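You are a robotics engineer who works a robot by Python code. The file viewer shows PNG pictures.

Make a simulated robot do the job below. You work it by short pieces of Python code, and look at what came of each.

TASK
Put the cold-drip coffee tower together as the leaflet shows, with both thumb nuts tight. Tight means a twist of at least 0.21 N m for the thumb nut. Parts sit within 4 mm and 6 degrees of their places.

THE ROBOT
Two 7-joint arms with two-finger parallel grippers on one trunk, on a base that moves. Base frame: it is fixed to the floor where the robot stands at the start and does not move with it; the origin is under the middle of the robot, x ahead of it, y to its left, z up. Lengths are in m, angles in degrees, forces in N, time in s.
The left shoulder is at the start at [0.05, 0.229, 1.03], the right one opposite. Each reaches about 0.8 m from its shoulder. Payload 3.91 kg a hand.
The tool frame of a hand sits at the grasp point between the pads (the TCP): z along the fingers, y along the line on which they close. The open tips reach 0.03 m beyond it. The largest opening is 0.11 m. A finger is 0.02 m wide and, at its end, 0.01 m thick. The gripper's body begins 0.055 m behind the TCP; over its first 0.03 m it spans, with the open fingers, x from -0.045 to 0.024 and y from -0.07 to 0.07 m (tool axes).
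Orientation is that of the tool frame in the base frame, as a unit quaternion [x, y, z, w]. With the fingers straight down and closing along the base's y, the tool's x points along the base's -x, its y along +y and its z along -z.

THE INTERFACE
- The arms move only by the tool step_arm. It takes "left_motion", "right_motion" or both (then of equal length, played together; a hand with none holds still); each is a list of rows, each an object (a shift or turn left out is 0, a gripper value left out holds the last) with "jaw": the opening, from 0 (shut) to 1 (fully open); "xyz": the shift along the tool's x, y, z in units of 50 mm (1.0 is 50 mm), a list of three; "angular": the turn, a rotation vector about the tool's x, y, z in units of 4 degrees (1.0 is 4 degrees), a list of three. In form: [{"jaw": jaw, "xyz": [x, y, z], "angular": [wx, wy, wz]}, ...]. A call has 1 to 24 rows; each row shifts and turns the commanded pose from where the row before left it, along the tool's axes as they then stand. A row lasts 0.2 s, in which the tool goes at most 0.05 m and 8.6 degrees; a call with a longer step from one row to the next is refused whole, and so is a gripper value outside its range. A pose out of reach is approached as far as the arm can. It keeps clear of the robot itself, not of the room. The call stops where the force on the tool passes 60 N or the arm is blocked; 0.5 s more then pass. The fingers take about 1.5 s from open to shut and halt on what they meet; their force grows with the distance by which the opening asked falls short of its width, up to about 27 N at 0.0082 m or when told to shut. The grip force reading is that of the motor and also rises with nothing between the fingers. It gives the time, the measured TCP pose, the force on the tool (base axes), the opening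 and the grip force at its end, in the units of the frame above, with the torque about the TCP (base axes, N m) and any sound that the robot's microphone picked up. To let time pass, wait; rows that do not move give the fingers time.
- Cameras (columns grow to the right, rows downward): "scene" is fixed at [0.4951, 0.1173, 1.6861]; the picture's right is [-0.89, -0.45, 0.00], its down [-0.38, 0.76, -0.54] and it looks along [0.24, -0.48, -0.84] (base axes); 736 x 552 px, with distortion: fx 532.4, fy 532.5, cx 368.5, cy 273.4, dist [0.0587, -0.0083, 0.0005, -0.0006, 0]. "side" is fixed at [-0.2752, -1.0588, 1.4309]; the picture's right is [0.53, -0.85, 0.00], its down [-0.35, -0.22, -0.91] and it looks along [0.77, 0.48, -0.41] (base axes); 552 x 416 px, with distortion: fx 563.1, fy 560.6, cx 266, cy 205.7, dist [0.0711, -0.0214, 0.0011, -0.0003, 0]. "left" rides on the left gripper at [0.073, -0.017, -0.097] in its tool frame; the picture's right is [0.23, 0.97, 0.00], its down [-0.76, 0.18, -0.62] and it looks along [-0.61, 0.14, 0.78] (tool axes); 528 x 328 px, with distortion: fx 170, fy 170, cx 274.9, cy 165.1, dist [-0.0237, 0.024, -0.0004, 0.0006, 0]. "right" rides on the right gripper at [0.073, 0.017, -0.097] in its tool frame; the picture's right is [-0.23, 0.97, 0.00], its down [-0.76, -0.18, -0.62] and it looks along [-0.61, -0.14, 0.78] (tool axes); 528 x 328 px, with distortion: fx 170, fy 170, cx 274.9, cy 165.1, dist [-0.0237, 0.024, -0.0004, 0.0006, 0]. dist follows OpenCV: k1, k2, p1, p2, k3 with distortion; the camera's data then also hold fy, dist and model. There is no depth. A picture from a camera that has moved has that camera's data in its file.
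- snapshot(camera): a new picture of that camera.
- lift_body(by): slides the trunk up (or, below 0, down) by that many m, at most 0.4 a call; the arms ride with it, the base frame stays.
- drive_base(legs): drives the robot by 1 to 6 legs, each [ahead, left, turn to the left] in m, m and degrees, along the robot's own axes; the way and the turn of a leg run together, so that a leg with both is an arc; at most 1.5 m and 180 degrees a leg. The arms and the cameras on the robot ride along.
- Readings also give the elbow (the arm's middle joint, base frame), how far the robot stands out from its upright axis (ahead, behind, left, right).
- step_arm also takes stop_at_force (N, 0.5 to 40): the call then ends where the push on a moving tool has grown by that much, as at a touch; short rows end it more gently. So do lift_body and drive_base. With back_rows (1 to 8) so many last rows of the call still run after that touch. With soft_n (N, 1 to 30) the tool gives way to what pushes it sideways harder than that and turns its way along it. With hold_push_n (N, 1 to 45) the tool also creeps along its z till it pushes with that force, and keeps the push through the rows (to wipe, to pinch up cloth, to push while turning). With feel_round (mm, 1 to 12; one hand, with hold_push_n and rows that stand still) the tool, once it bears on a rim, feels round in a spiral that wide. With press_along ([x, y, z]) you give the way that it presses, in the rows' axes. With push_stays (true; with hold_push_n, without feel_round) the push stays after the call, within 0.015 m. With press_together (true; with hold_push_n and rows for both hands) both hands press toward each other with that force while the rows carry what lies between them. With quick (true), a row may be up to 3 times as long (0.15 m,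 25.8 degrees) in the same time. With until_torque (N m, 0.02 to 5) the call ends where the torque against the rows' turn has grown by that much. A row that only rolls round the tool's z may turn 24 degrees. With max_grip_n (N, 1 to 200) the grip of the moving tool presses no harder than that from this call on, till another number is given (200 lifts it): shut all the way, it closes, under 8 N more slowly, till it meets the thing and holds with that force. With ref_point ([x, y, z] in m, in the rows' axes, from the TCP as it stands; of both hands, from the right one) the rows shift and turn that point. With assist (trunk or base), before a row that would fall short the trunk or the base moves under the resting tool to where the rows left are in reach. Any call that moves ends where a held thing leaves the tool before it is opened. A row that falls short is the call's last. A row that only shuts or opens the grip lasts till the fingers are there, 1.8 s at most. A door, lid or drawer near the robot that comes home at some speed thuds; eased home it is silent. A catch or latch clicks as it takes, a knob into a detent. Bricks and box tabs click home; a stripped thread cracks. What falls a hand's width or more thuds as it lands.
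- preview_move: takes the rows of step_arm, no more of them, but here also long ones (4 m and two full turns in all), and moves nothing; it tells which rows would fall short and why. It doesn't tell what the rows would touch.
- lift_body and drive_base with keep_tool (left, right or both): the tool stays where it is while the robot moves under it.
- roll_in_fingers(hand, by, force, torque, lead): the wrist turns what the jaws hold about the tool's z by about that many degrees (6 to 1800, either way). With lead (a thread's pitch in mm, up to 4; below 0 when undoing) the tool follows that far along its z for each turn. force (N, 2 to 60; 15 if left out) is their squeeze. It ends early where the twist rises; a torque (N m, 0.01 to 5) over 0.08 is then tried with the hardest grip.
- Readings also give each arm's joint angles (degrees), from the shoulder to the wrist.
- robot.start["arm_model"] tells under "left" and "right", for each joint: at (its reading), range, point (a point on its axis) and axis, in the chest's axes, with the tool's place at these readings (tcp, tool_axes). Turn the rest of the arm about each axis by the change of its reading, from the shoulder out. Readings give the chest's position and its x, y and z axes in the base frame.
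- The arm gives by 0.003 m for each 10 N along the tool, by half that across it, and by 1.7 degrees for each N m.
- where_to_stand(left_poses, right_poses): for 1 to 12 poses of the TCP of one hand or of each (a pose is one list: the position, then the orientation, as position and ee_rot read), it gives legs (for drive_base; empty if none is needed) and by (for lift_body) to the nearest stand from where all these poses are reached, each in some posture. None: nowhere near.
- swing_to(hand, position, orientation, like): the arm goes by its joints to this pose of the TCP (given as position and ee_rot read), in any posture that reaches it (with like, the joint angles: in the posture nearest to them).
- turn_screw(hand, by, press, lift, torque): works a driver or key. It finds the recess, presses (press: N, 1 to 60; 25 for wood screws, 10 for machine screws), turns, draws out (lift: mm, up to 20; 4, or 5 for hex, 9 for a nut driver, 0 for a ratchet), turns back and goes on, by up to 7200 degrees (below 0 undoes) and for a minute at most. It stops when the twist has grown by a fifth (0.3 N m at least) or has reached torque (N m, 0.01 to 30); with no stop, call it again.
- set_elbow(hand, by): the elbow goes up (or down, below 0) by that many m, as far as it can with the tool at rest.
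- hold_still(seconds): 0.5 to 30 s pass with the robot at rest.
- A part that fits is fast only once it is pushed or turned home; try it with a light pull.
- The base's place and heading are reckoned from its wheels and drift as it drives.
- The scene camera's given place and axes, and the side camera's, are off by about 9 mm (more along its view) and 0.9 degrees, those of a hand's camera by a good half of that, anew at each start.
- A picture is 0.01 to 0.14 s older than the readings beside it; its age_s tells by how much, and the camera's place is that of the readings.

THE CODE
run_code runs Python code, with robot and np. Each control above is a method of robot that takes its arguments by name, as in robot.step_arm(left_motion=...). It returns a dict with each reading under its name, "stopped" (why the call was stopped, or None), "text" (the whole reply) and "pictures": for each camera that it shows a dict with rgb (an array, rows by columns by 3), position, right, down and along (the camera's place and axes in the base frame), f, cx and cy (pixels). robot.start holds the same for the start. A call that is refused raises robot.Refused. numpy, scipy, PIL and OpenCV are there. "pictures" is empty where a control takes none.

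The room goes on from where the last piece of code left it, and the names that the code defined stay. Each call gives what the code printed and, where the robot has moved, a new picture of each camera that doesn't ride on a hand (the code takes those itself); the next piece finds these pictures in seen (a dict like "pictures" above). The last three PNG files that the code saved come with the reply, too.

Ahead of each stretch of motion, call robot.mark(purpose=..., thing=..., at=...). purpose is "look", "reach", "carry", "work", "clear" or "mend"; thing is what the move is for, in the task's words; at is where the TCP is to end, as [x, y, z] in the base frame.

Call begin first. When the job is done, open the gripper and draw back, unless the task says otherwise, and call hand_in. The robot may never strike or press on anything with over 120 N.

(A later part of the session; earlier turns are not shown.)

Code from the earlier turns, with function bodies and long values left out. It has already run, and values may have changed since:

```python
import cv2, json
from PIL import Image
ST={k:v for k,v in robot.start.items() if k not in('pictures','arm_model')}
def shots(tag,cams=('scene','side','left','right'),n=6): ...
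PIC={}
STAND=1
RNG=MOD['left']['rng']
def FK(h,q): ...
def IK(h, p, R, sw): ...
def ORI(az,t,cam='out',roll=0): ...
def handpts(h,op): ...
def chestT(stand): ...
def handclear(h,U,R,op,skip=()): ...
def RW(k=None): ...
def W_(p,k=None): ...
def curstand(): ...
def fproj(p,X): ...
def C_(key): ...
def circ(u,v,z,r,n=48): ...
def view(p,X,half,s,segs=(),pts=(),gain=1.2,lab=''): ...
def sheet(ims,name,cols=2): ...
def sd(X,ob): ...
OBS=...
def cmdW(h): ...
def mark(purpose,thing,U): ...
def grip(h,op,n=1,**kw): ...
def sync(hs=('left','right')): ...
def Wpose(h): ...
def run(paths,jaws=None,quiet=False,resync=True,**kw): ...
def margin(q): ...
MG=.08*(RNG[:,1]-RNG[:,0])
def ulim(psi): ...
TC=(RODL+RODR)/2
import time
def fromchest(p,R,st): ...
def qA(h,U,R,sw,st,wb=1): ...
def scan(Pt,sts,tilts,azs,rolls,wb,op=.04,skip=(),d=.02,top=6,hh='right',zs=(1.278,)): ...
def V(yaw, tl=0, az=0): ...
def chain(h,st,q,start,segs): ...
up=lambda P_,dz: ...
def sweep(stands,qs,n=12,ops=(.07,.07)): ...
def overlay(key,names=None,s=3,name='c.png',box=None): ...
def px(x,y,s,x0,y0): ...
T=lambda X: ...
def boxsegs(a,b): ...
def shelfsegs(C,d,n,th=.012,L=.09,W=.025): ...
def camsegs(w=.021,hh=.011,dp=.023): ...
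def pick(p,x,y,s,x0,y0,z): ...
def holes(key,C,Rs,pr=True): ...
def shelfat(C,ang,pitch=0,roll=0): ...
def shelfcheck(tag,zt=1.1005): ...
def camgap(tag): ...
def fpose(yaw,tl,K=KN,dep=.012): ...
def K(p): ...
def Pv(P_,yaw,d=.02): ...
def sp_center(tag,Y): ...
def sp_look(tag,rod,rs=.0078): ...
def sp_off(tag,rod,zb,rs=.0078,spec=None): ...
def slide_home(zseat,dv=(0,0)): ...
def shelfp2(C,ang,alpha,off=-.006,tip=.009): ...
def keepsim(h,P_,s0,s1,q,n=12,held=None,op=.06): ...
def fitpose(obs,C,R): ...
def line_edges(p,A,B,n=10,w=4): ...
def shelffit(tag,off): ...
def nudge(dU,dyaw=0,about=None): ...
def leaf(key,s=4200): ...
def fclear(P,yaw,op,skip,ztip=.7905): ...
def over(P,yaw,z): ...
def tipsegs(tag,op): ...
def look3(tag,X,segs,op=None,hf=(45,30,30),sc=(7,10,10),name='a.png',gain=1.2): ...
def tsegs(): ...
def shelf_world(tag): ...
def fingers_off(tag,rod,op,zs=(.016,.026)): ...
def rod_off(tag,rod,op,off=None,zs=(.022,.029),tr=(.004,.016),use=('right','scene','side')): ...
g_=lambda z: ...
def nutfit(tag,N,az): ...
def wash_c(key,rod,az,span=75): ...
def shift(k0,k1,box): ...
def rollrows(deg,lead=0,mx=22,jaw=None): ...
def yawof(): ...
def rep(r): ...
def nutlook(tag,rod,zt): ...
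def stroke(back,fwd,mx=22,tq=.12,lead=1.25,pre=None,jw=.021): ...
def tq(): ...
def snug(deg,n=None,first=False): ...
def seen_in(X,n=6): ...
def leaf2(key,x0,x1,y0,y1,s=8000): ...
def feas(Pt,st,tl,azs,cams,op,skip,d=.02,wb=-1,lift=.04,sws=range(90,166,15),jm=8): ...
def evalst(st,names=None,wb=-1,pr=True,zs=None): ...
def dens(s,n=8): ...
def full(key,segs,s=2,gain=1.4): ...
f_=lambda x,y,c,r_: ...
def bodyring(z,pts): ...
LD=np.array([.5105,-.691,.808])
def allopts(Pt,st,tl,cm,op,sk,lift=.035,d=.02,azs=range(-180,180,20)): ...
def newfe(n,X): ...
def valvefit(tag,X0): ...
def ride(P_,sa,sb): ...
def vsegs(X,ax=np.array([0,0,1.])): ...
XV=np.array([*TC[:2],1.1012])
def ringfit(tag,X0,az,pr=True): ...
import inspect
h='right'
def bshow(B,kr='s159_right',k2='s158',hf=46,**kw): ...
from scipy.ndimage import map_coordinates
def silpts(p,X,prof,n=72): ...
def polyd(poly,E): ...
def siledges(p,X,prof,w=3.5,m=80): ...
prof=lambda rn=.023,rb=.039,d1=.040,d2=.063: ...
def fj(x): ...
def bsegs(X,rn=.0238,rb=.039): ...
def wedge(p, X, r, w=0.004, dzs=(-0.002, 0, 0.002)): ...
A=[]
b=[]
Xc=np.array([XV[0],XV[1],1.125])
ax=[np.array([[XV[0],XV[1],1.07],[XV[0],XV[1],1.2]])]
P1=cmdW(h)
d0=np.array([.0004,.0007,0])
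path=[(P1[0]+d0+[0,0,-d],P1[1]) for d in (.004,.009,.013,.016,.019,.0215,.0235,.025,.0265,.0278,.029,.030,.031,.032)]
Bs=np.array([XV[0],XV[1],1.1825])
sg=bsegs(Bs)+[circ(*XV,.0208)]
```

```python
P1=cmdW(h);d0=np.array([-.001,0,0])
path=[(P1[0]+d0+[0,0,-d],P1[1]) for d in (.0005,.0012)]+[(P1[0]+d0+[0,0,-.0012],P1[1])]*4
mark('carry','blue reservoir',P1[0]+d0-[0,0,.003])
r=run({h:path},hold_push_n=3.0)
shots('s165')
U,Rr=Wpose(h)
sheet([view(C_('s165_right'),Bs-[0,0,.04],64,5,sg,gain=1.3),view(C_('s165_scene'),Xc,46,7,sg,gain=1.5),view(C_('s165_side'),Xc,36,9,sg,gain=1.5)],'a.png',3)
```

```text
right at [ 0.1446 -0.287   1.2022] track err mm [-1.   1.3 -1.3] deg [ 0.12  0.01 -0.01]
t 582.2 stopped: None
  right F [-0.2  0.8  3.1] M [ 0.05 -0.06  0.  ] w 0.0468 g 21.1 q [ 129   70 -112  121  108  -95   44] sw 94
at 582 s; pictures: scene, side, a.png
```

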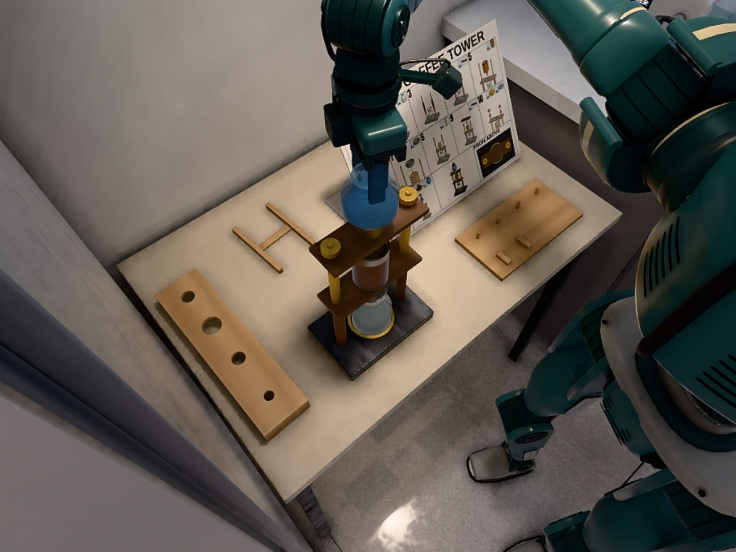

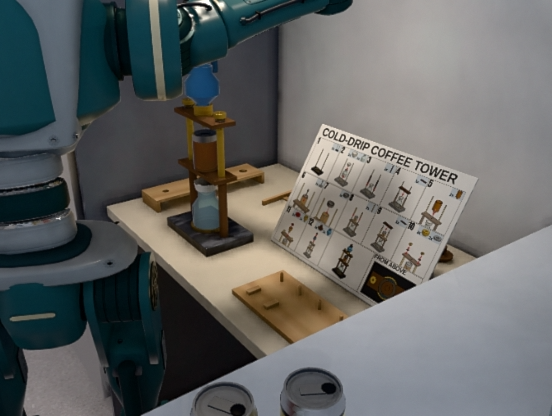

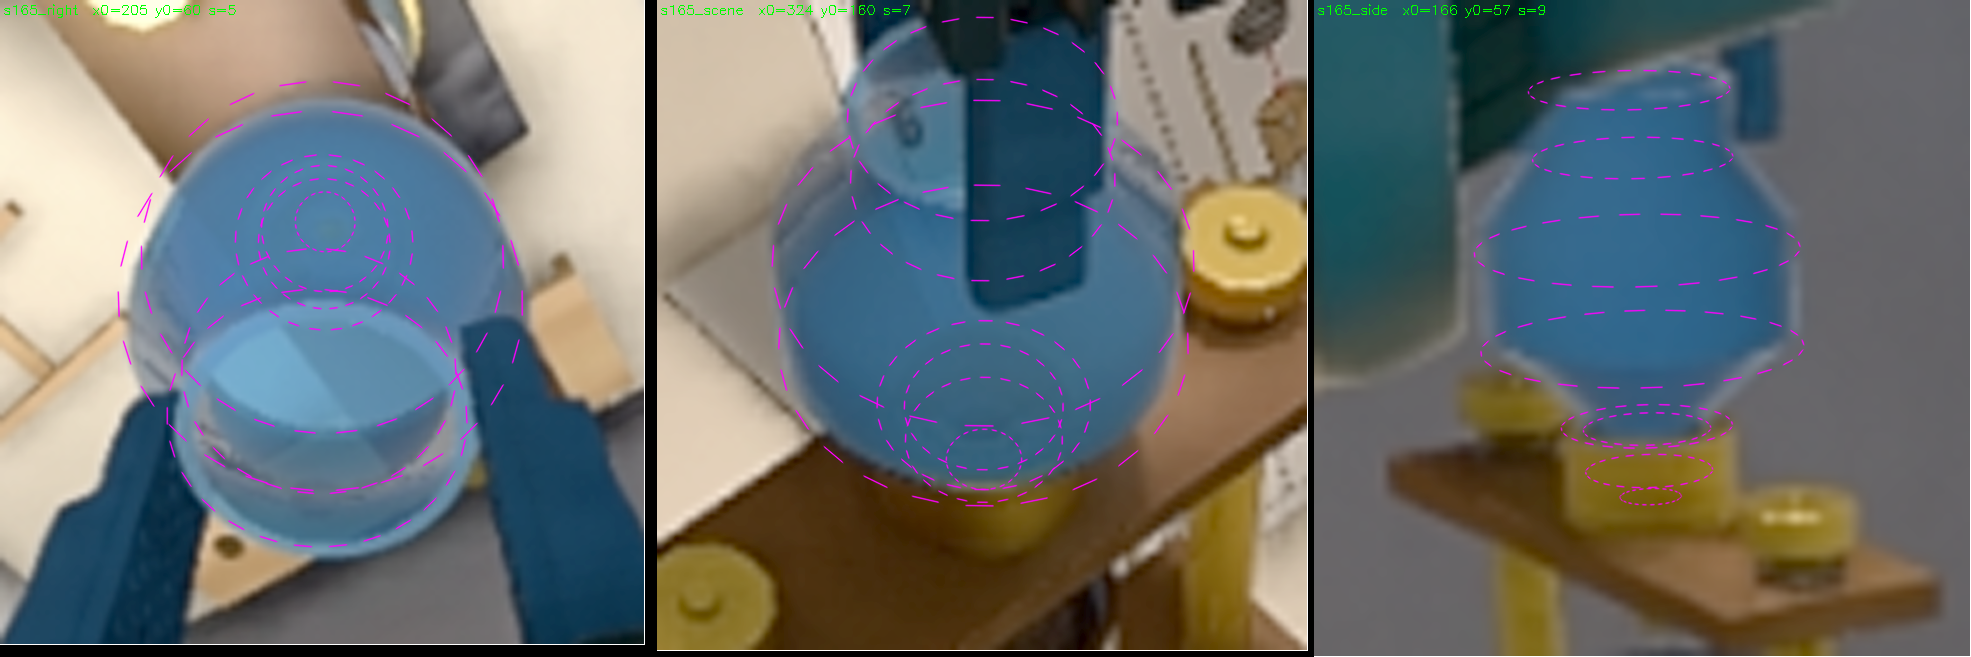

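```python
mark('clear','blue reservoir',Wpose(h)[0])
r=grip(h,.068,max_grip_n=200)
shots('s166');sync()
print(Wpose(h)[0])
Bs=np.array([XV[0],XV[1],1.184]);sg=bsegs(Bs)+[circ(*XV,.0208)]
sheet([view(C_('s166_right'),Bs-[0,0,.04],64,5,sg,gain=1.3),view(C_('s166_scene'),Xc,46,7,sg,gain=1.5),view(C_('s166_side'),Xc,36,9,sg,gain=1.5)],'a.png',3)
```

```text
t 582.8 stopped: None
  right F [-0.5  0.1  0.1] M [-0.04 -0.02  0.01] w 0.068 g 0.2 q [ 129   70 -113  122  108  -95   44] sw 94
[ 0.1443 -0.2878  1.2006]
at 583 s; pictures: scene, side, a.png
```

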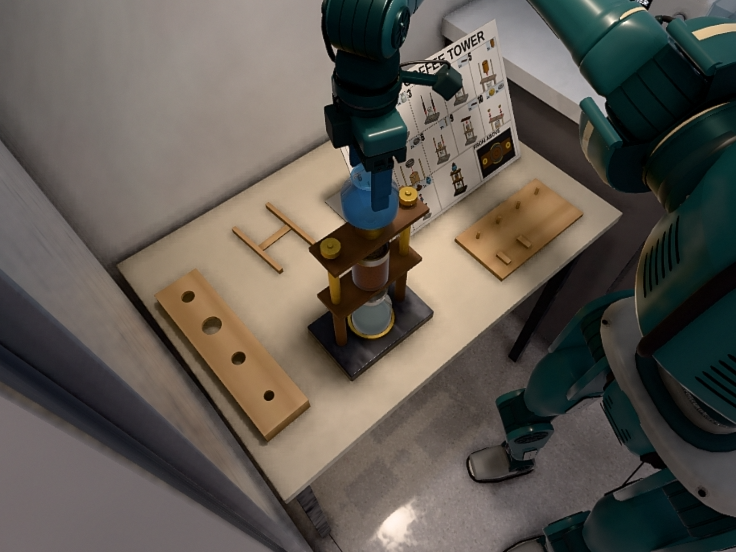

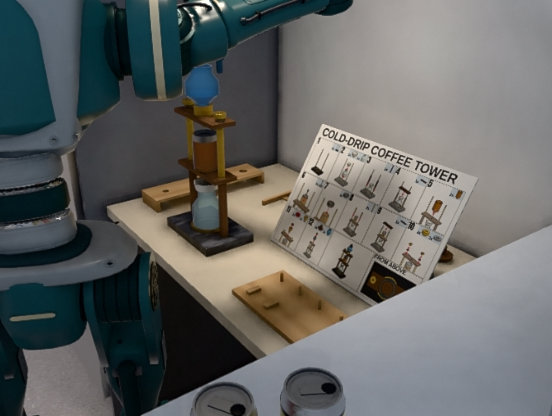

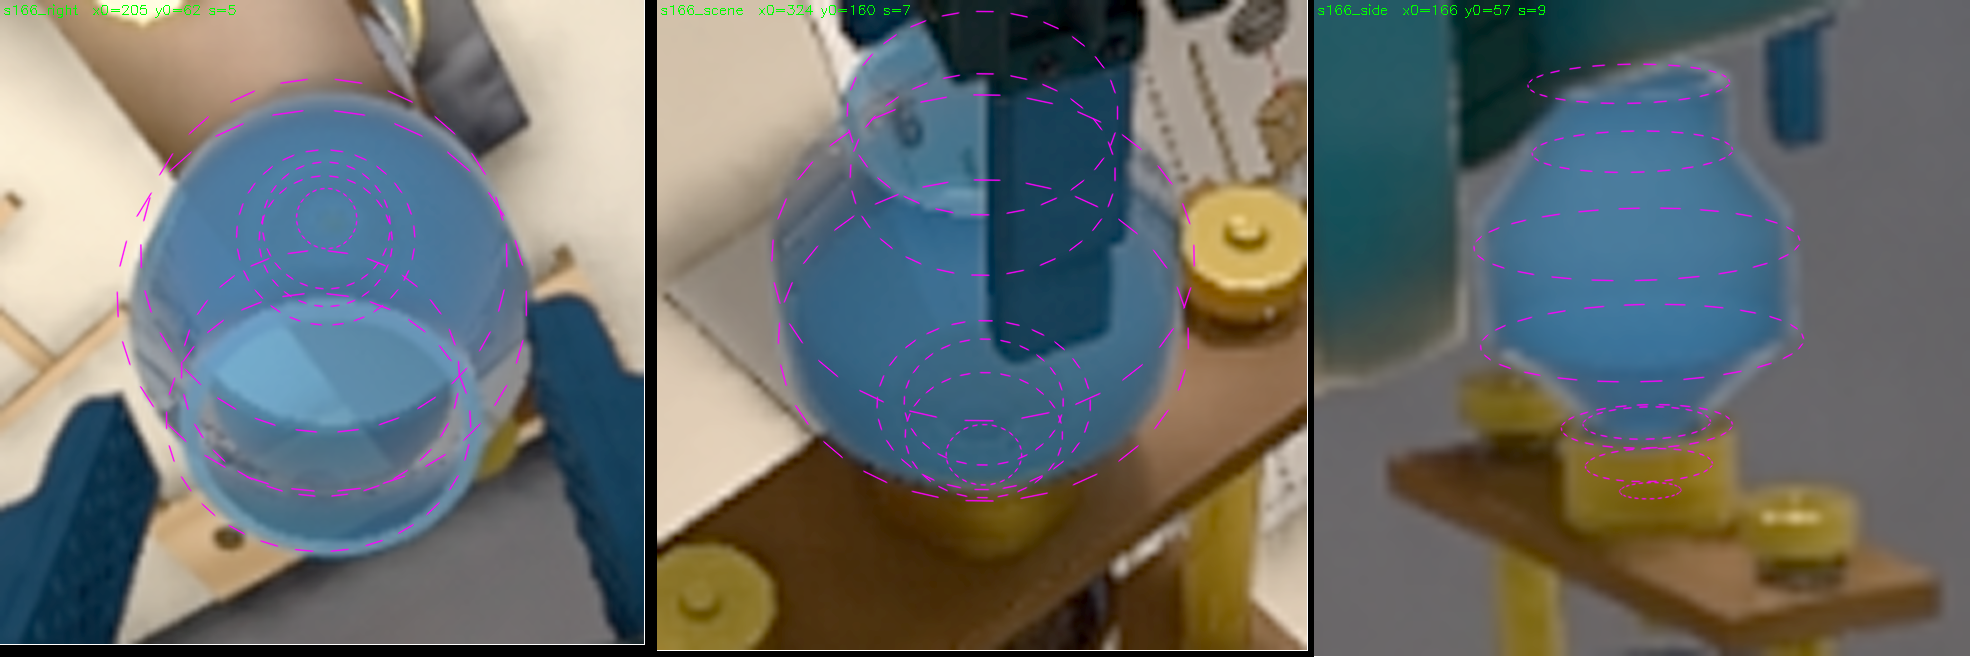

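```python
OBS.pop('blue');OBS['blueT']=('c',TC[0],TC[1],.039,1.10,1.185)
print(RNG.T)
print({k:v for k,v in ST.items() if 'stand' in k or 'trunk' in k or 'robot' in k})
print([l for l in r['text'].split('\n')])
print(seen_in(LD,12))
```

```text
[[ -66.  -23. -147.    2. -164. -115. -172.]
 [ 170.  147.  147.  144.  164.  115.  172.]]
{'trunk travel left (down, up)': [-0.506, -0.003], 'robot x, y, heading': [0.2305, -0.2948, 40.6], 'stands out': [0.407, 0.295, 0.603, 0.58]}
['time_s: 582.8', 'left_position: [0.1711, 0.1145, 0.8896]', 'left_ee_rot: [0.96, 0.261, 0.102, -0.028]', 'left_force: [-0.3, 0.0, -0.7]', 'left_mean force: [-0.03, -0.15, -0.01]', 'left_ft_torque: [-0.01, -0.04, -0.03]', 'left_gripper_width: 0.0721', 'left_gripper_force: 0.0', 'left_joint angles: [66.7, 92.2, -124.0, 133.2, -149.1, 44.0, 56.4]', 'left_elbow: [-0.0804, 0.1465, 1.2735]', 'right_position: [0.6939, -0.2871, 1.2014]', 'right_ee_rot: [-0.396, 0.918, 0.004, 0.0]', 'right_force: [-0.4, 0.3, 0.1]', 'right_mean force: [0.04, 0.46, 0.92]', 'right_ft_torque: [-0.04, 0.0, 0.01]', 'right_gripper_width: 0.068', 'right_gripper_force: 0.2', 'right_joint angles: [128.6, 69.6, -112.6, 121.5, 108.3, -94.8, 43.9]', 'right_elbow: [0.6795, -0.5837, 1.3556]', "right joints allow a turn about the tool's z of: [130.0, -210.0]", 'trunk travel left (down, up): [-0.506, -0.003]', 'robot x, y, heading: [0.2305, -0.2948, 40.6]', 'stands out: [0.407, 0.295, 0.603, 0.58]', 'chest position: [0.2294, -0.2936, 1.2859]', 'chest axes: [[0.7619, 0.6477, 0.0], [-0.6477, 0.7619, 0.0], [0.0, 0.0, 1.0]]', 'stops so far: 2']
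[(0.307, 's7_right', [318.0, 196.0], 65), (0.338, 's53_right', [169.0, 196.0], 31), (0.349, 's58_right', [144.0, 225.0], 22), (0.349, 's59_right', [144.0, 226.0], 22), (0.459, 's72_right', [143.0, 233.0], 24), (0.461, 's73_right', [144.0, 231.0], 24), (0.495, 's33_right', [274.0, 118.0], 8), (0.496, 's32_right', [275.0, 117.0], 8), (0.503, 's26_right', [209.0, 131.0], 7), (0.503, 's27_right', [209.0, 131.0], 7), (0.522, 's56_right', [189.0, 175.0], 37), (0.528, 's81_right', [196.0, 195.0], 37)]
at 583 s; pictures: none, as the robot has not moved
```

```python
lsg=lambda L:[circ(L[0],L[1],L[2],.0097),circ(L[0],L[1],L[2]-.010,.0097),circ(L[0],L[1],L[2]-.019,.024),circ(L[0],L[1],.784,.024)]
env=[np.array([[.581,v,.78] for v in np.linspace(-.87,-.4,20)]),np.array([[.396,v,1.043] for v in np.linspace(-.826,-.404,20)]),np.array([[.438,v,.782] for v in np.linspace(-.826,-.404,20)])]
sheet([view(C_('s7_right'),LD,80,4,lsg(LD)+env,gain=1.5),view(C_('s7_right'),LD,24,13,lsg(LD),gain=1.5),view(C_('s166_side'),LD,24,13,lsg(LD)+env,gain=1.5),view(C_('s166_side'),np.array([.396,-.62,1.0]),100,3,lsg(LD)+env,gain=1.3),view(C_('s166_scene'),np.array([.396,-.62,1.0]),100,3,lsg(LD)+env,gain=1.3),view(C_('s7_right'),LD,24,13,[],gain=1.8)],'a.png',3)
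print(seen_in(np.array([LD[0],LD[1],.80]),30))
```

```text
[(0.315, 's7_right', [318.0, 194.0], 65), (0.342, 's53_right', [170.0, 192.0], 32), (0.352, 's58_right', [146.0, 221.0], 23), (0.352, 's59_right', [146.0, 221.0], 23), (0.463, 's72_right', [146.0, 229.0], 25), (0.464, 's73_right', [146.0, 228.0], 25), (0.496, 's33_right', [274.0, 115.0], 8), (0.497, 's32_right', [275.0, 114.0], 9), (0.504, 's26_right', [209.0, 128.0], 8), (0.504, 's27_right', [208.0, 128.0], 8), (0.526, 's56_right', [190.0, 173.0], 38), (0.533, 's81_right', [197.0, 193.0], 38), (0.542, 's4_right', [316.0, 134.0], 69), (0.542, 's6_right', [316.0, 133.0], 69), (0.543, 's5_right', [315.0, 135.0], 69), (0.592, 's25_right', [219.0, 116.0], 11), (0.604, 's3_right', [351.0, 156.0], 57), (0.605, 's15_right', [177.0, 121.0], 55), (0.628, 's88_right', [46.0, 120.0], 35), (0.637, 's65_right', [242.0, 177.0], 47), (0.646, 's112_right', [27.0, 68.0], 39), (0.651, 's36_right', [135.0, 126.0], 11), (0.655, 's52_right', [23.0, 146.0], 30), (0.658, 's62_right', [38.0, 153.0], 29), (0.658, 's63_right', [39.0, 152.0], 29), (0.661, 's111_right', [40.0, 66.0], 41), (0.677, 's110_right', [53.0, 65.0], 42), (0.679, 's51_right', [52.0, 137.0], 33), (0.68, 's31_right', [55.0, 152.0], 7), (0.682, 's35_right', [64.0, 21.0], 31)]
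at 583 s; pictures: a.png
```

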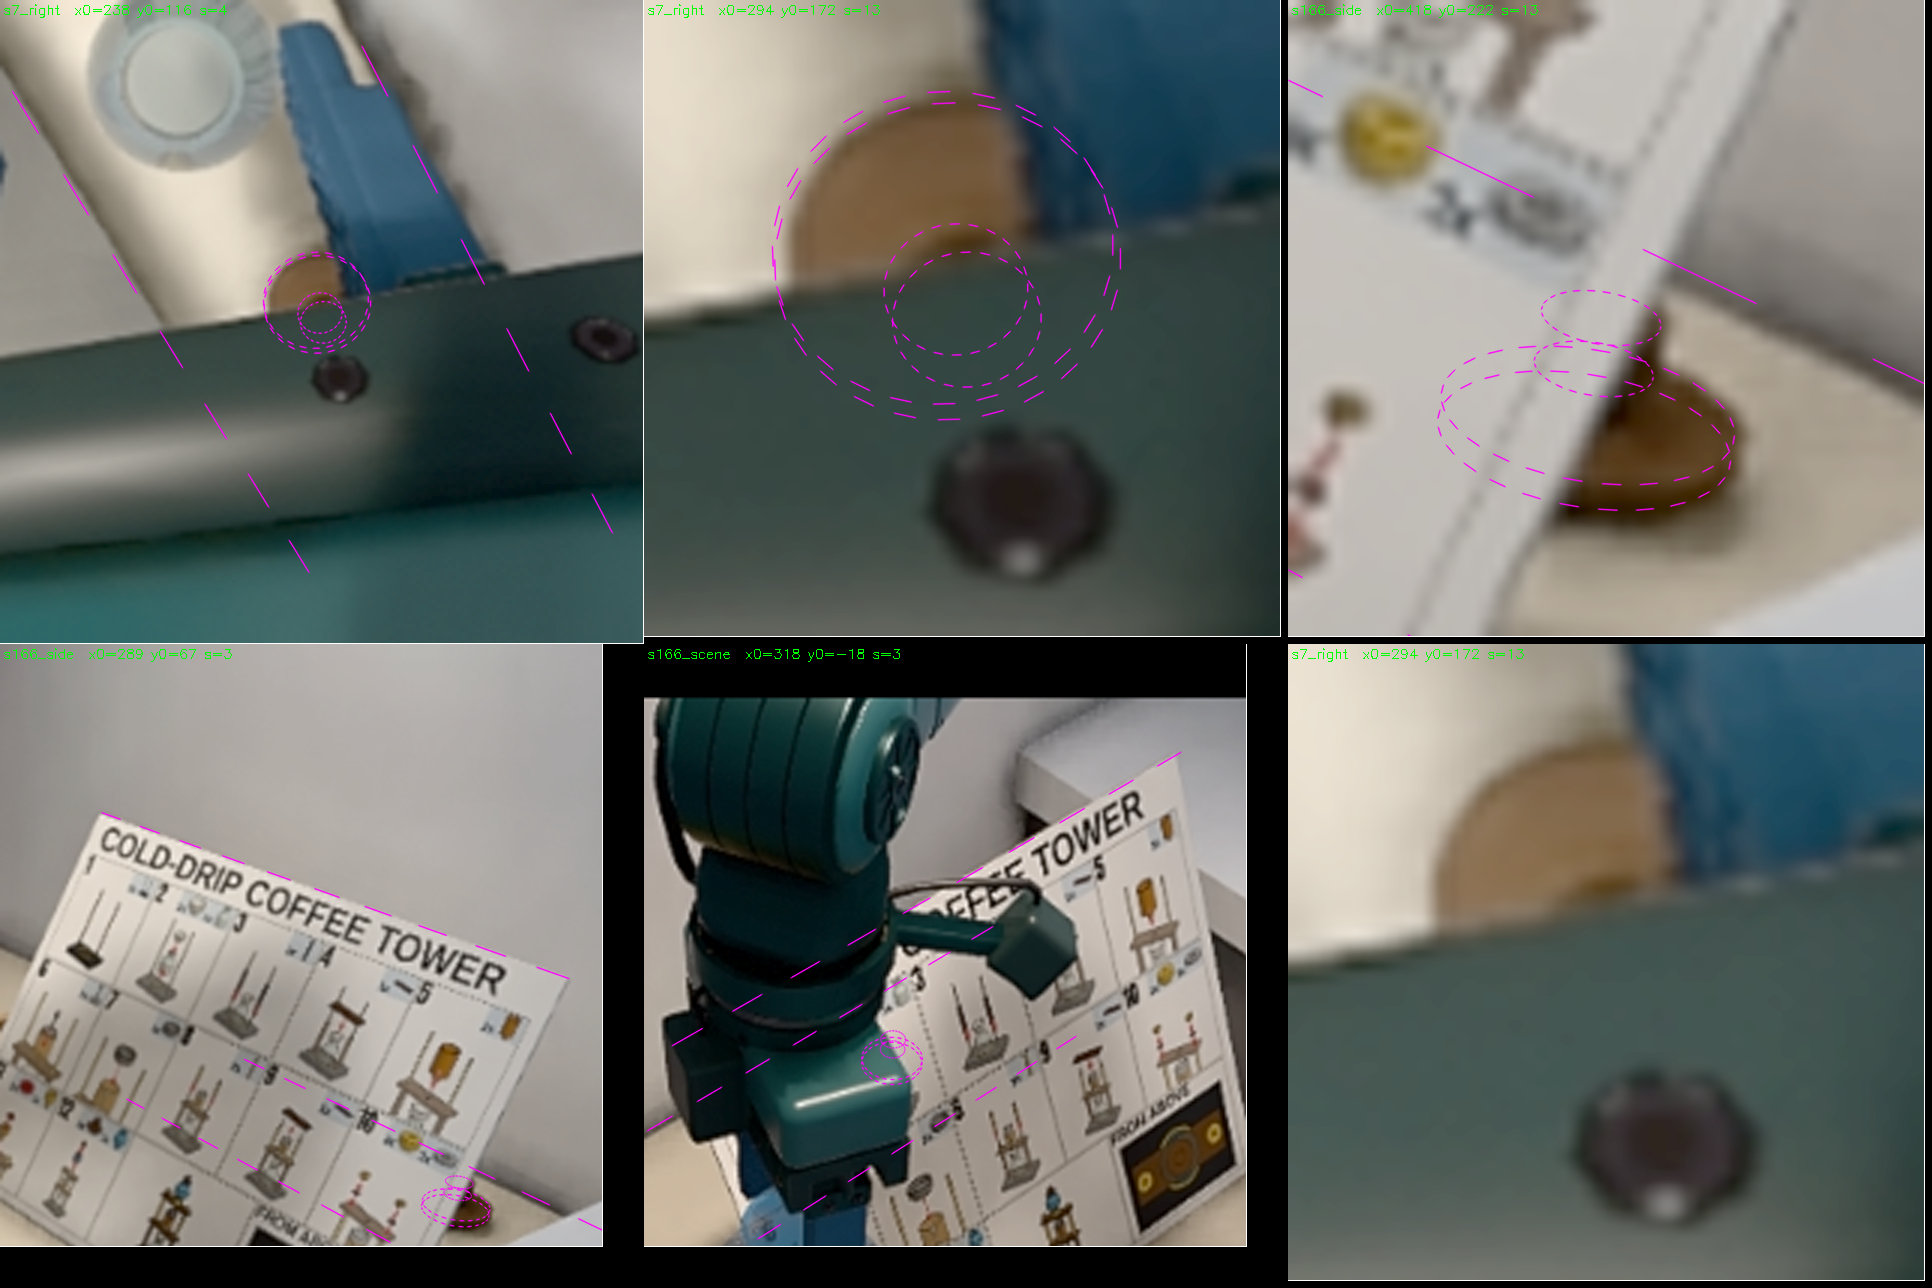

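```python
print(robot.start['stands out'])
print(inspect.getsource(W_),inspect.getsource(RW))
done=set();S_=STAND
for k,p in PIC.items():
    if p['cam']=='scene' or p['cam']=='right':
        key=(p['stand'],round(p['st']['chest position'][2],1))
        if key in done: continue
        done.add(key);STAND=p['stand'];st=p['st'];c=W_(st['chest position']);a=RW()@np.array(st['chest axes'])[0]
        print(k,p['stand'],c.round(3),round(np.degrees(np.arctan2(a[1],a[0])),1),st['stands out'])
STAND=S_
print(W_(np.array([.4951,.1173,1.6861])),C_('s166_side')['position'])
Image.fromarray(cv2.resize(C_('s166_side')['rgb'],None,fx=2,fy=2,interpolation=cv2.INTER_CUBIC)).save('a.png')
shots('s166',('left',));Image.fromarray(cv2.resize(C_('s166_left')['rgb'],None,fx=2,fy=2,interpolation=cv2.INTER_CUBIC)).save('b.png')
Image.fromarray(cv2.resize(C_('s166_right')['rgb'],None,fx=2,fy=2,interpolation=cv2.INTER_CUBIC)).save('c.png')
```

```text
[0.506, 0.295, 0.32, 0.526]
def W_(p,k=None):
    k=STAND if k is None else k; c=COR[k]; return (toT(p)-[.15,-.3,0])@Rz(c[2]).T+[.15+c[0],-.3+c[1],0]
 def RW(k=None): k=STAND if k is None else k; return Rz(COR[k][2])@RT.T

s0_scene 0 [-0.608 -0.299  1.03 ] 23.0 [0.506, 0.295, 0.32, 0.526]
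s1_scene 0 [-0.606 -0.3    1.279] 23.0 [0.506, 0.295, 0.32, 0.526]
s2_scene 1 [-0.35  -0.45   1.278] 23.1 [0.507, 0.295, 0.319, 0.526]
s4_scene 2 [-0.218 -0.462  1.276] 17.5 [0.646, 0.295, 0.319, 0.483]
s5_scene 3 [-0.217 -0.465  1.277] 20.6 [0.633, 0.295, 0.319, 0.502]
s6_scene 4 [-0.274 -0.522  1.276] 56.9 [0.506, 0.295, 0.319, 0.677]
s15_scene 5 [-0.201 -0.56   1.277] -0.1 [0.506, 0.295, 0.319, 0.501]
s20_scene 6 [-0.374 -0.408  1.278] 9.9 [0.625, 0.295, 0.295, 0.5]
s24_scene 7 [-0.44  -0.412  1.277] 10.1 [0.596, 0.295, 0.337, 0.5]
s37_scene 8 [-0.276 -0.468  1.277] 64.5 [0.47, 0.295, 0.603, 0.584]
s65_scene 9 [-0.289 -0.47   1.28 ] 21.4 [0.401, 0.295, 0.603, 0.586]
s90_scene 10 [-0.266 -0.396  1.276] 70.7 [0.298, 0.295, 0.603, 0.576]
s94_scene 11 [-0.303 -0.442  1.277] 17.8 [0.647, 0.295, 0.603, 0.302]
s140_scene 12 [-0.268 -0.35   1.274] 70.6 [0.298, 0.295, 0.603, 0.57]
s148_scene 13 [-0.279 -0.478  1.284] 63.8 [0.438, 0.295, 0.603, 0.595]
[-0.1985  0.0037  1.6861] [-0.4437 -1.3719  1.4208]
at 583 s; pictures: a.png, b.png, c.png
```

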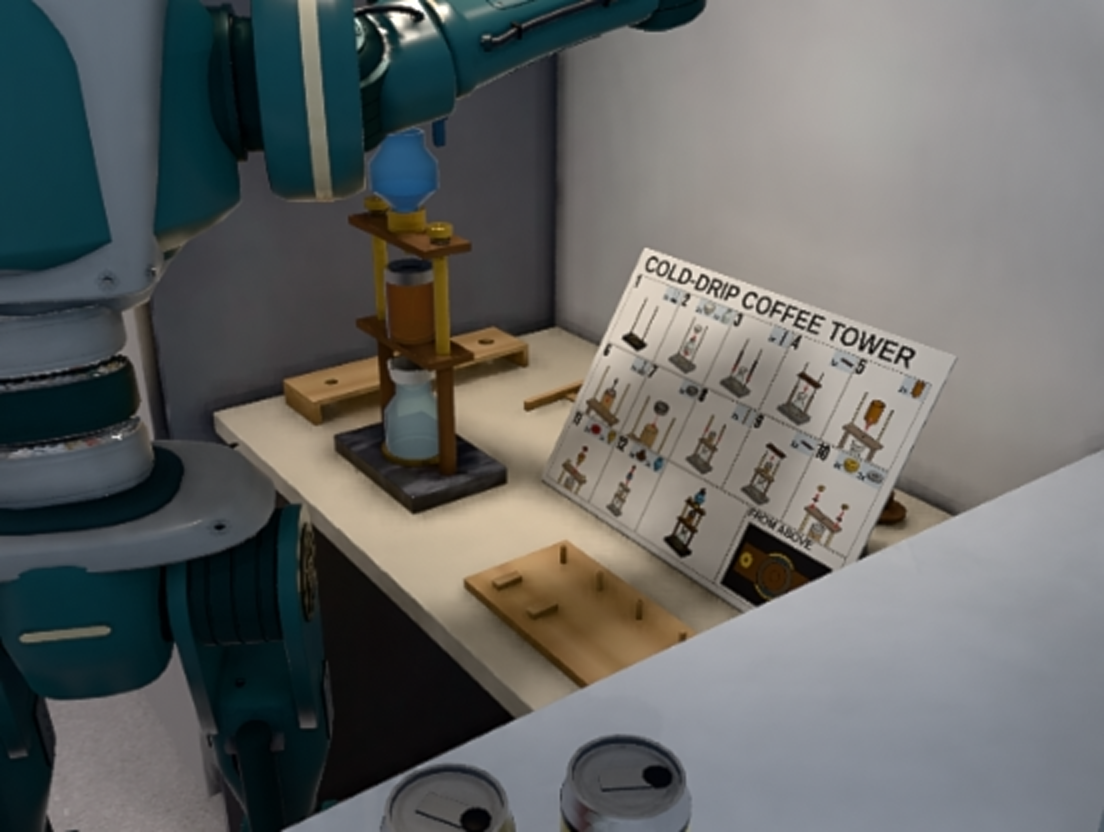

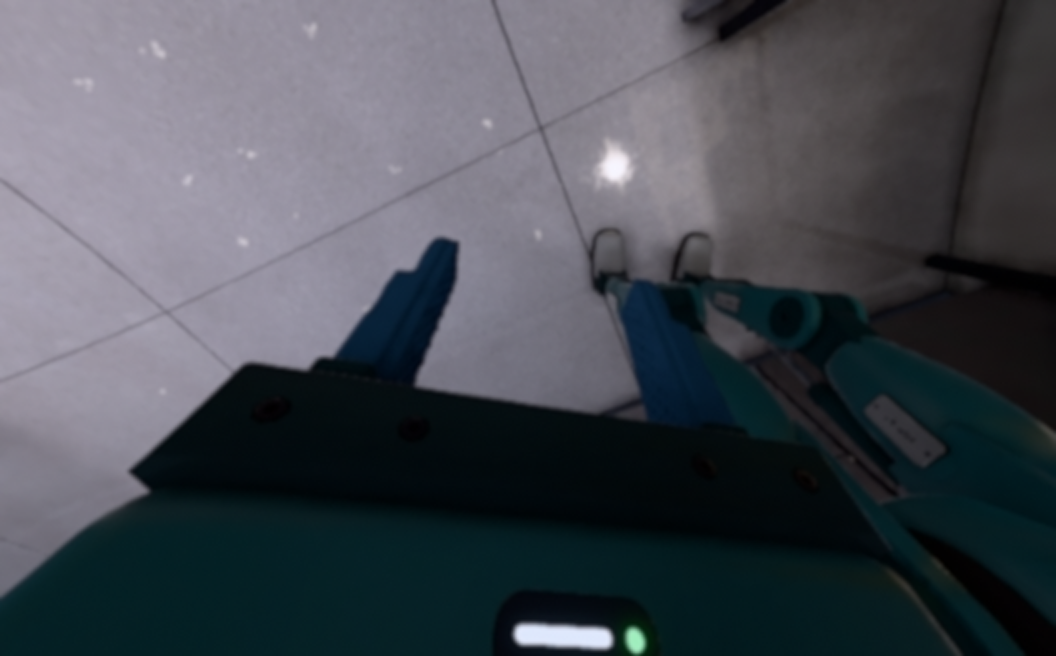

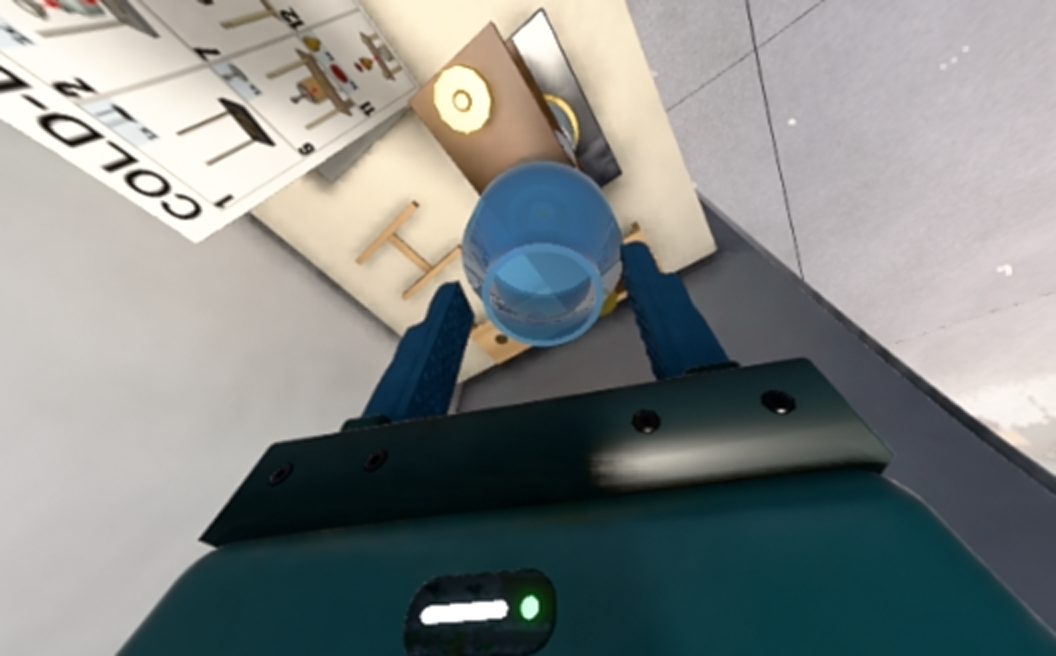

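```python
LD=np.array([.512,-.6915,.808]);Ul=np.array([LD[0],LD[1],.8285])
for yaw in range(90,280,15):
    print(yaw,[handclear(h,Ul+[0,0,dz],V(yaw),.04,('lid','table'))[0] for dz in(0,.08,.11,.14)])
def clr2(q,cT):
    f=FK(h,q);c,Rc=cT;t=np.linspace(0,1,25)[:,None]
    X=(f['F']+(f['W']-f['F'])*t)@Rc.T+c;return float((sd(X,OBS['leaflet'])-np.linspace(.042,.036,25)).min())
for psi in (56,64,72,80,90):
    for vc in(-.50,-.55,-.60):
        o=[]
        for z in (1.28,1.25,1.22,1.19,1.16,1.13):
            cT=chestT((ulim(psi)-.003,vc,psi,z))
            for sw in range(130,231,5):
                for q in IK(h,cT[1].T@(Ul-cT[0]),cT[1].T@V(170),sw):
                    if q[5]<0 and margin(np.r_[q[:6],0])>10 and q[3]>20: o.append((round(clr2(q,cT),4),z,sw,q.round().astype(int).tolist()))
        o.sort(reverse=True)
        print(psi,vc,o[0] if o else None,'| z1.28',[x for x in o if x[1]==1.28][:1])
```

```text
90 [(0.009, 'wall'), (0.009, 'wall'), (0.009, 'wall'), (0.009, 'wall')]
105 [(0.006, 'wall'), (0.006, 'wall'), (0.006, 'wall'), (0.006, 'wall')]
120 [(0.007, 'wall'), (0.007, 'wall'), (0.007, 'wall'), (0.007, 'wall')]
135 [(0.012, 'wall'), (0.012, 'wall'), (0.012, 'wall'), (0.012, 'wall')]
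150 [(0.017, 'wall'), (0.017, 'wall'), (0.017, 'wall'), (0.017, 'wall')]
165 [(0.017, 'wall'), (0.012, 'leaflet'), (0.011, 'leaflet'), (0.016, 'leaflet')]
180 [(0.017, 'wall'), (0.009, 'leaflet'), (0.008, 'leaflet'), (0.014, 'leaflet')]
195 [(0.017, 'wall'), (0.003, 'leaflet'), (0.004, 'leaflet'), (0.011, 'leaflet')]
210 [(0.017, 'wall'), (0.004, 'leaflet'), (0.004, 'leaflet'), (0.012, 'leaflet')]
225 [(0.012, 'wall'), (0.012, 'leaflet'), (0.012, 'leaflet'), (0.012, 'wall')]
240 [(0.007, 'wall'), (0.007, 'wall'), (0.007, 'wall'), (0.007, 'wall')]
255 [(0.006, 'wall'), (0.006, 'wall'), (0.006, 'wall'), (0.006, 'wall')]
270 [(0.009, 'wall'), (0.009, 'wall'), (0.009, 'wall'), (0.009, 'wall')]
56 -0.5 (-0.0137, 1.16, 140, [80, 75, -132, 29, 137, -65, 10]) | z1.28 []
56 -0.55 (-0.0071, 1.19, 145, [76, 69, -133, 28, 142, -62, 14]) | z1.28 []
56 -0.6 (-0.006, 1.19, 140, [78, 66, -131, 30, 136, -62, 21]) | z1.28 []
64 -0.5 (-0.0022, 1.13, 210, [106, 67, 136, 40, -146, -62, -15]) | z1.28 []
64 -0.55 (0.002, 1.13, 210, [107, 60, 135, 46, -145, -59, -12]) | z1.28 []
64 -0.6 (0.0046, 1.22, 150, [68, 75, -131, 33, 145, -56, 16]) | z1.28 []
72 -0.5 (0.0056, 1.16, 205, [112, 80, 134, 39, -151, -58, -17]) | z1.28 []
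72 -0.55 (0.0116, 1.16, 205, [114, 73, 133, 47, -150, -55, -14]) | z1.28 []
72 -0.6 (0.014, 1.16, 205, [112, 67, 135, 51, -149, -53, -11]) | z1.28 []
80 -0.5 (0.009, 1.19, 210, [124, 92, 118, 36, -145, -58, -21]) | z1.28 []
80 -0.55 (0.0178, 1.19, 205, [134, 85, 112, 46, -149, -52, -18]) | z1.28 []
80 -0.6 (0.0216, 1.19, 205, [120, 79, 127, 52, -148, -49, -15]) | z1.28 [(0.0143, 1.28, 155, [-29, 76, -37, 30, 151, -51, 7])]
90 -0.5 (0.0107, 1.19, 220, [101, 104, 132, 37, -134, -59, -29]) | z1.28 []
90 -0.55 (0.0213, 1.22, 215, [106, 99, 131, 43, -137, -52, -26]) | z1.28 [(0.0146, 1.28, 205, [135, 111, 114, 24, -152, -54, -17])]
90 -0.6 (0.0281, 1.25, 205, [117, 97, 130, 45, -148, -46, -19]) | z1.28 [(0.0256, 1.28, 205, [141, 102, 107, 37, -149, -47, -16])]
at 583 s; pictures: none, as the robot has not moved
```

```python
for psi,u in ((76,-.262),(82,-.252),(86,-.243),(90,-.236),(90,-.228)):
    for vc in(-.55,-.575,-.60):
        o=[]
        for z in (1.283,1.25,1.22,1.19,1.16):
            cT=chestT((u,vc,psi,z))
            for sw in range(130,181,3):
                for q in IK(h,cT[1].T@(Ul-cT[0]),cT[1].T@V(150),sw):
                    if q[5]<0 and q[2]<0 and margin(q)>9 and q[3]>20: o.append((round(clr2(q,cT),4),z,sw,q.round().astype(int).tolist()))
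        o.sort(reverse=True)
        print(psi,u,vc,o[0] if o else None,'| z1.25',[x for x in o if x[1]==1.25][:1],'| z1.28',[x for x in o if x[1]==1.283][:1])
# hip geometry
cs=curstand();cT=chestT(cs);Ch=lambda a:np.array(a,float)@cT[1].T+[cs[0],cs[1],0]
sg=[]
for z in (.70,.78,.86):
    sg.append(Ch([[x,-.2,z] for x in np.linspace(-.1,.1,5)]))
for y in(-.16,-.2,-.24): sg.append(Ch([[0,y,z] for z in np.linspace(.6,.95,5)]))
sg.append(np.array([[-.002,v,.78] for v in np.linspace(-.87,0,30)]))
sheet([view(C_('s166_side'),Ch([0,-.15,.8]),100,4,sg,gain=1.7),view(C_('s166_scene'),Ch([0,-.15,.7]),130,3,sg,gain=1.7)],'a.png',2)
```

```text
76 -0.262 -0.55 (0.0087, 1.16, 157, [50, 102, -118, 48, 152, -54, 27]) | z1.25 [(0.0069, 1.25, 157, [-27, 78, -41, 27, 154, -55, 22])] | z1.28 []
76 -0.262 -0.575 (0.0127, 1.19, 157, [59, 97, -127, 46, 152, -51, 30]) | z1.25 [(0.0111, 1.25, 157, [-24, 81, -45, 32, 153, -52, 26])] | z1.28 []
76 -0.262 -0.6 (0.0159, 1.19, 160, [30, 96, -101, 49, 155, -50, 32]) | z1.25 [(0.0141, 1.25, 157, [-14, 83, -55, 35, 152, -51, 30])] | z1.28 [(0.0076, 1.283, 157, [3, 74, -72, 21, 154, -54, 26])]
82 -0.252 -0.55 (0.01, 1.16, 157, [66, 110, -134, 49, 152, -53, 25]) | z1.25 [(0.0094, 1.25, 157, [-57, 73, -11, 29, 153, -54, 21])] | z1.28 []
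82 -0.252 -0.575 (0.014, 1.16, 160, [56, 108, -128, 52, 155, -51, 27]) | z1.25 [] | z1.28 [(0.0072, 1.283, 157, [-31, 71, -36, 20, 155, -55, 21])]
82 -0.252 -0.6 (0.0181, 1.19, 160, [63, 103, -134, 51, 154, -48, 30]) | z1.25 [] | z1.28 [(0.0128, 1.283, 157, [-32, 74, -35, 27, 153, -52, 25])]
86 -0.243 -0.55 (0.0083, 1.16, 151, [74, 117, -137, 50, 144, -54, 26]) | z1.25 [] | z1.28 []
86 -0.243 -0.575 (0.0153, 1.16, 160, [63, 113, -135, 54, 154, -50, 26]) | z1.25 [] | z1.28 [(0.0106, 1.283, 157, [-47, 68, -19, 24, 154, -53, 20])]
86 -0.243 -0.6 (0.0178, 1.16, 160, [58, 112, -130, 57, 154, -49, 29]) | z1.25 [] | z1.28 [(0.0158, 1.283, 157, [-50, 70, -17, 30, 153, -50, 24])]
90 -0.236 -0.55 (0.0047, 1.16, 145, [80, 124, -138, 49, 138, -56, 27]) | z1.25 [] | z1.28 []
90 -0.236 -0.575 (0.011, 1.16, 151, [73, 121, -137, 53, 144, -52, 28]) | z1.25 [] | z1.28 [(0.01, 1.283, 157, [-54, 63, -12, 23, 154, -54, 18])]
90 -0.236 -0.6 (0.0178, 1.16, 160, [64, 117, -137, 57, 154, -49, 27]) | z1.25 [] | z1.28 []
90 -0.228 -0.55 (0.0099, 1.283, 157, [-56, 61, -9, 22, 154, -54, 15]) | z1.25 [] | z1.28 [(0.0099, 1.283, 157, [-56, 61, -9, 22, 154, -54, 15])]
90 -0.228 -0.575 (0.0154, 1.16, 154, [70, 122, -137, 57, 146, -50, 28]) | z1.25 [] | z1.28 []
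90 -0.228 -0.6 (0.0206, 1.16, 160, [62, 118, -135, 60, 153, -47, 28]) | z1.25 [] | z1.28 []
at 583 s; pictures: a.png
```

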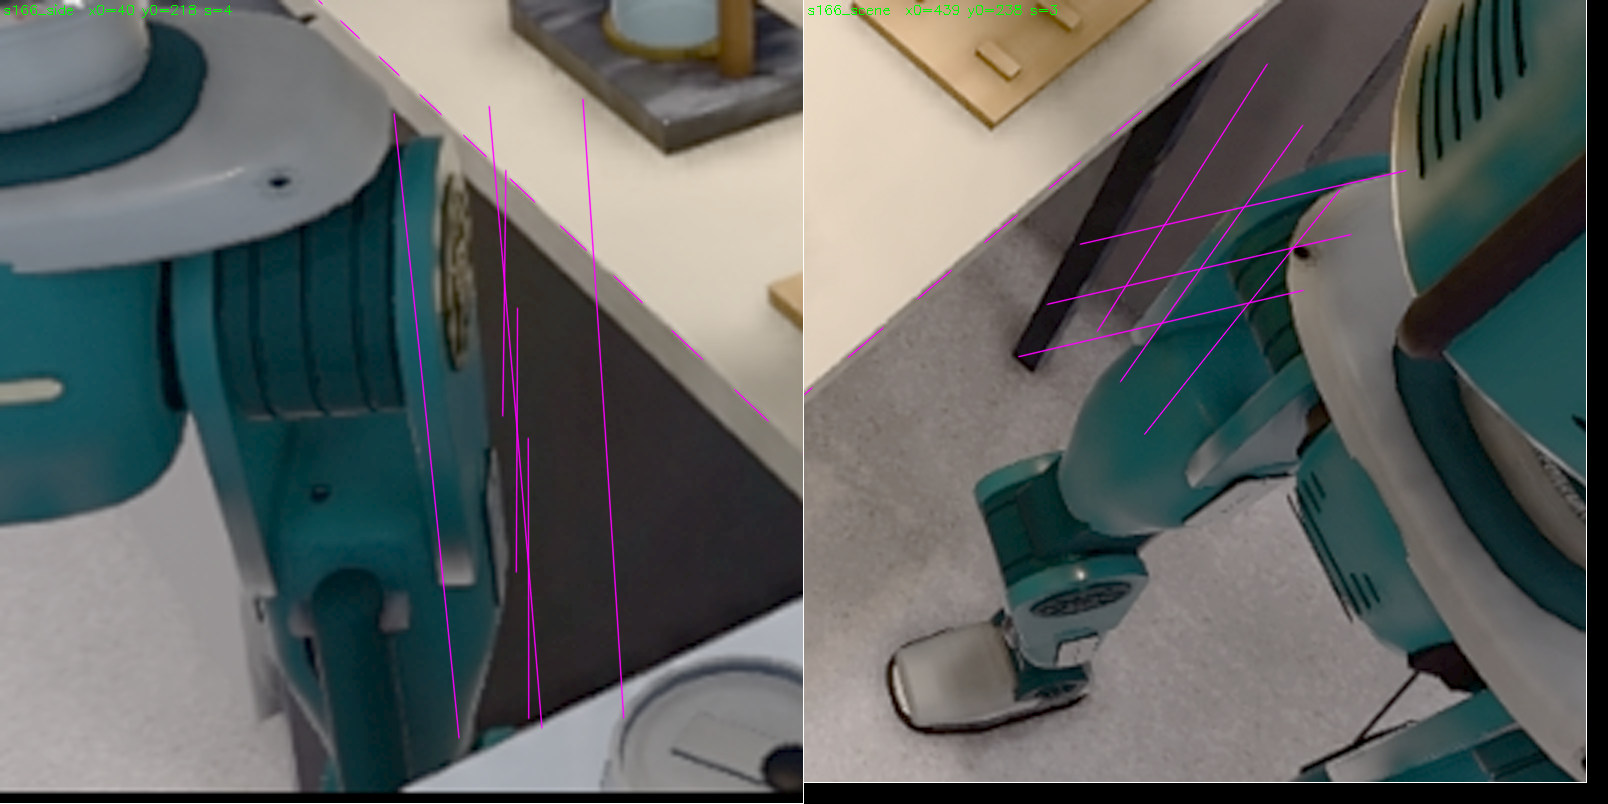

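```python
from scipy.optimize import differential_evolution
KN=np.array([LD[0],LD[1],.8035])
def lidpose(yaw,tl,d=.0245):
    R=ORI(yaw,tl)  # tl>0: fingers lean toward the camera side
    return KN-R[:,2]*d,R
HP=handpts(h,.04)
def hcl(U,R):
    X=HP@R.T+U;w=.581-X[:,0].max();l=9
    for dz in (0,.03,.06,.08,.1,.12,.14,.17,.2,.23): l=min(l,sd(X[::3]+[0,0,dz],OBS['leaflet']).min())
    Wc=U-R[:,2]*.19
    return min(w,.581-Wc[0]-.046),l
def lidobj(x,br=-1,det=False,vmin=-.59):
    psi,vc,z,yaw,tl,sw=x;U,R=lidpose(yaw,tl);cT=chestT((ulim(psi)-.003,vc,psi,z))
    qs=[q for q in IK(h,cT[1].T@(U-cT[0]),cT[1].T@R,sw) if q[5]<0 and q[2]*br>0 and (q[0]>10)]
    if not qs: return 1
    q=max(qs,key=margin);c=clr2(q,cT);w,l=hcl(U,R);pen=max(0,12-margin(q))*.002+max(0,28-q[3])*.002
    if det: return dict(arm=round(c,4),wall=round(w,4),lf=round(l,4),q=q.round().astype(int).tolist(),U=U.round(4))
    return -min(c,w+.002,l)-.05*(c+w)+pen
t0=time.time()
for psir,vmin in (((64,76),-.55),((64,76),-.59),((76,90),-.55),((76,90),-.59)):
    s=differential_evolution(lidobj,[psir,(vmin,-.45),(1.13,1.283),(80,200),(-30,10),(140,220)],seed=1,maxiter=25,popsize=10,tol=1e-4,polish=False)
    print(s.x.round(3),round(-s.fun,4),lidobj(s.x,det=True),round(time.time()-t0))
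```

```text
[ 74.949  -0.535   1.217 105.688 -11.017 169.006] 0.0124 {'arm': 0.0114, 'wall': np.float64(0.0098), 'lf': np.float64(0.0408), 'q': [15, 92, -95, 46, 151, -43, 80], 'U': array([ 0.5107, -0.687 ,  0.8275])} 2
[ 75.457  -0.59    1.199 142.278  -2.453 159.25 ] 0.0157 {'arm': 0.0141, 'wall': np.float64(0.0184), 'lf': np.float64(0.0251), 'q': [35, 96, -105, 51, 151, -46, 42], 'U': array([ 0.5112, -0.6909,  0.828 ])} 6
[ 86.551  -0.546   1.173 105.969 -16.019 175.128] 0.0149 {'arm': 0.0136, 'wall': np.float64(0.0118), 'lf': np.float64(0.0374), 'q': [44, 108, -131, 63, 148, -36, 84], 'U': array([ 0.5101, -0.685 ,  0.827 ])} 9
[ 84.439  -0.589   1.194 126.903  -6.993 166.546] 0.0179 {'arm': 0.017, 'wall': np.float64(0.0143), 'lf': np.float64(0.0382), 'q': [53, 107, -131, 60, 152, -37, 58], 'U': array([ 0.5102, -0.6891,  0.8278])} 12
at 583 s; pictures: none, as the robot has not moved
```

```python
print(MG)
def foreseg(key,rs=(.03,.04)):
    p=C_(key);st=p['st'];k=p['stand'];c=W_(st['chest position'],k);Rc=RW(k)@np.array(st['chest axes']).T
    f=FK(h,np.array(st['right_joint angles'],float));A=Rc@f['F']+c;Wc=Rc@f['W']+c;a=(A-Wc)/np.linalg.norm(A-Wc);sg=[]
    for rr in rs:
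        for s_ in(1,-1):
            L=[]
            for t in np.linspace(0,.21,22):
                X=Wc+a*t;n=np.cross(a,X-p['position']);n/=np.linalg.norm(n);L.append(X+s_*rr*n)
            sg.append(np.array(L))
    return p,Wc+a*.12,sg,[Wc+a*t for t in(0,.05,.1,.15,.2)]
ims=[]
for key,hf,s in (('s160_scene',105,3),('s162_scene',105,3),('s159_scene',105,3),('s158_side',62,5),('s162_side',62,5),('s160_side',62,5)):
    p,X,sg,pts=foreseg(key);ims.append(view(p,X,hf,s,sg,pts,gain=1.6))
sheet(ims,'a.png',3)
```

```text
[18.88 13.6  23.52 11.36 26.24 18.4  27.52]
at 583 s; pictures: a.png
```

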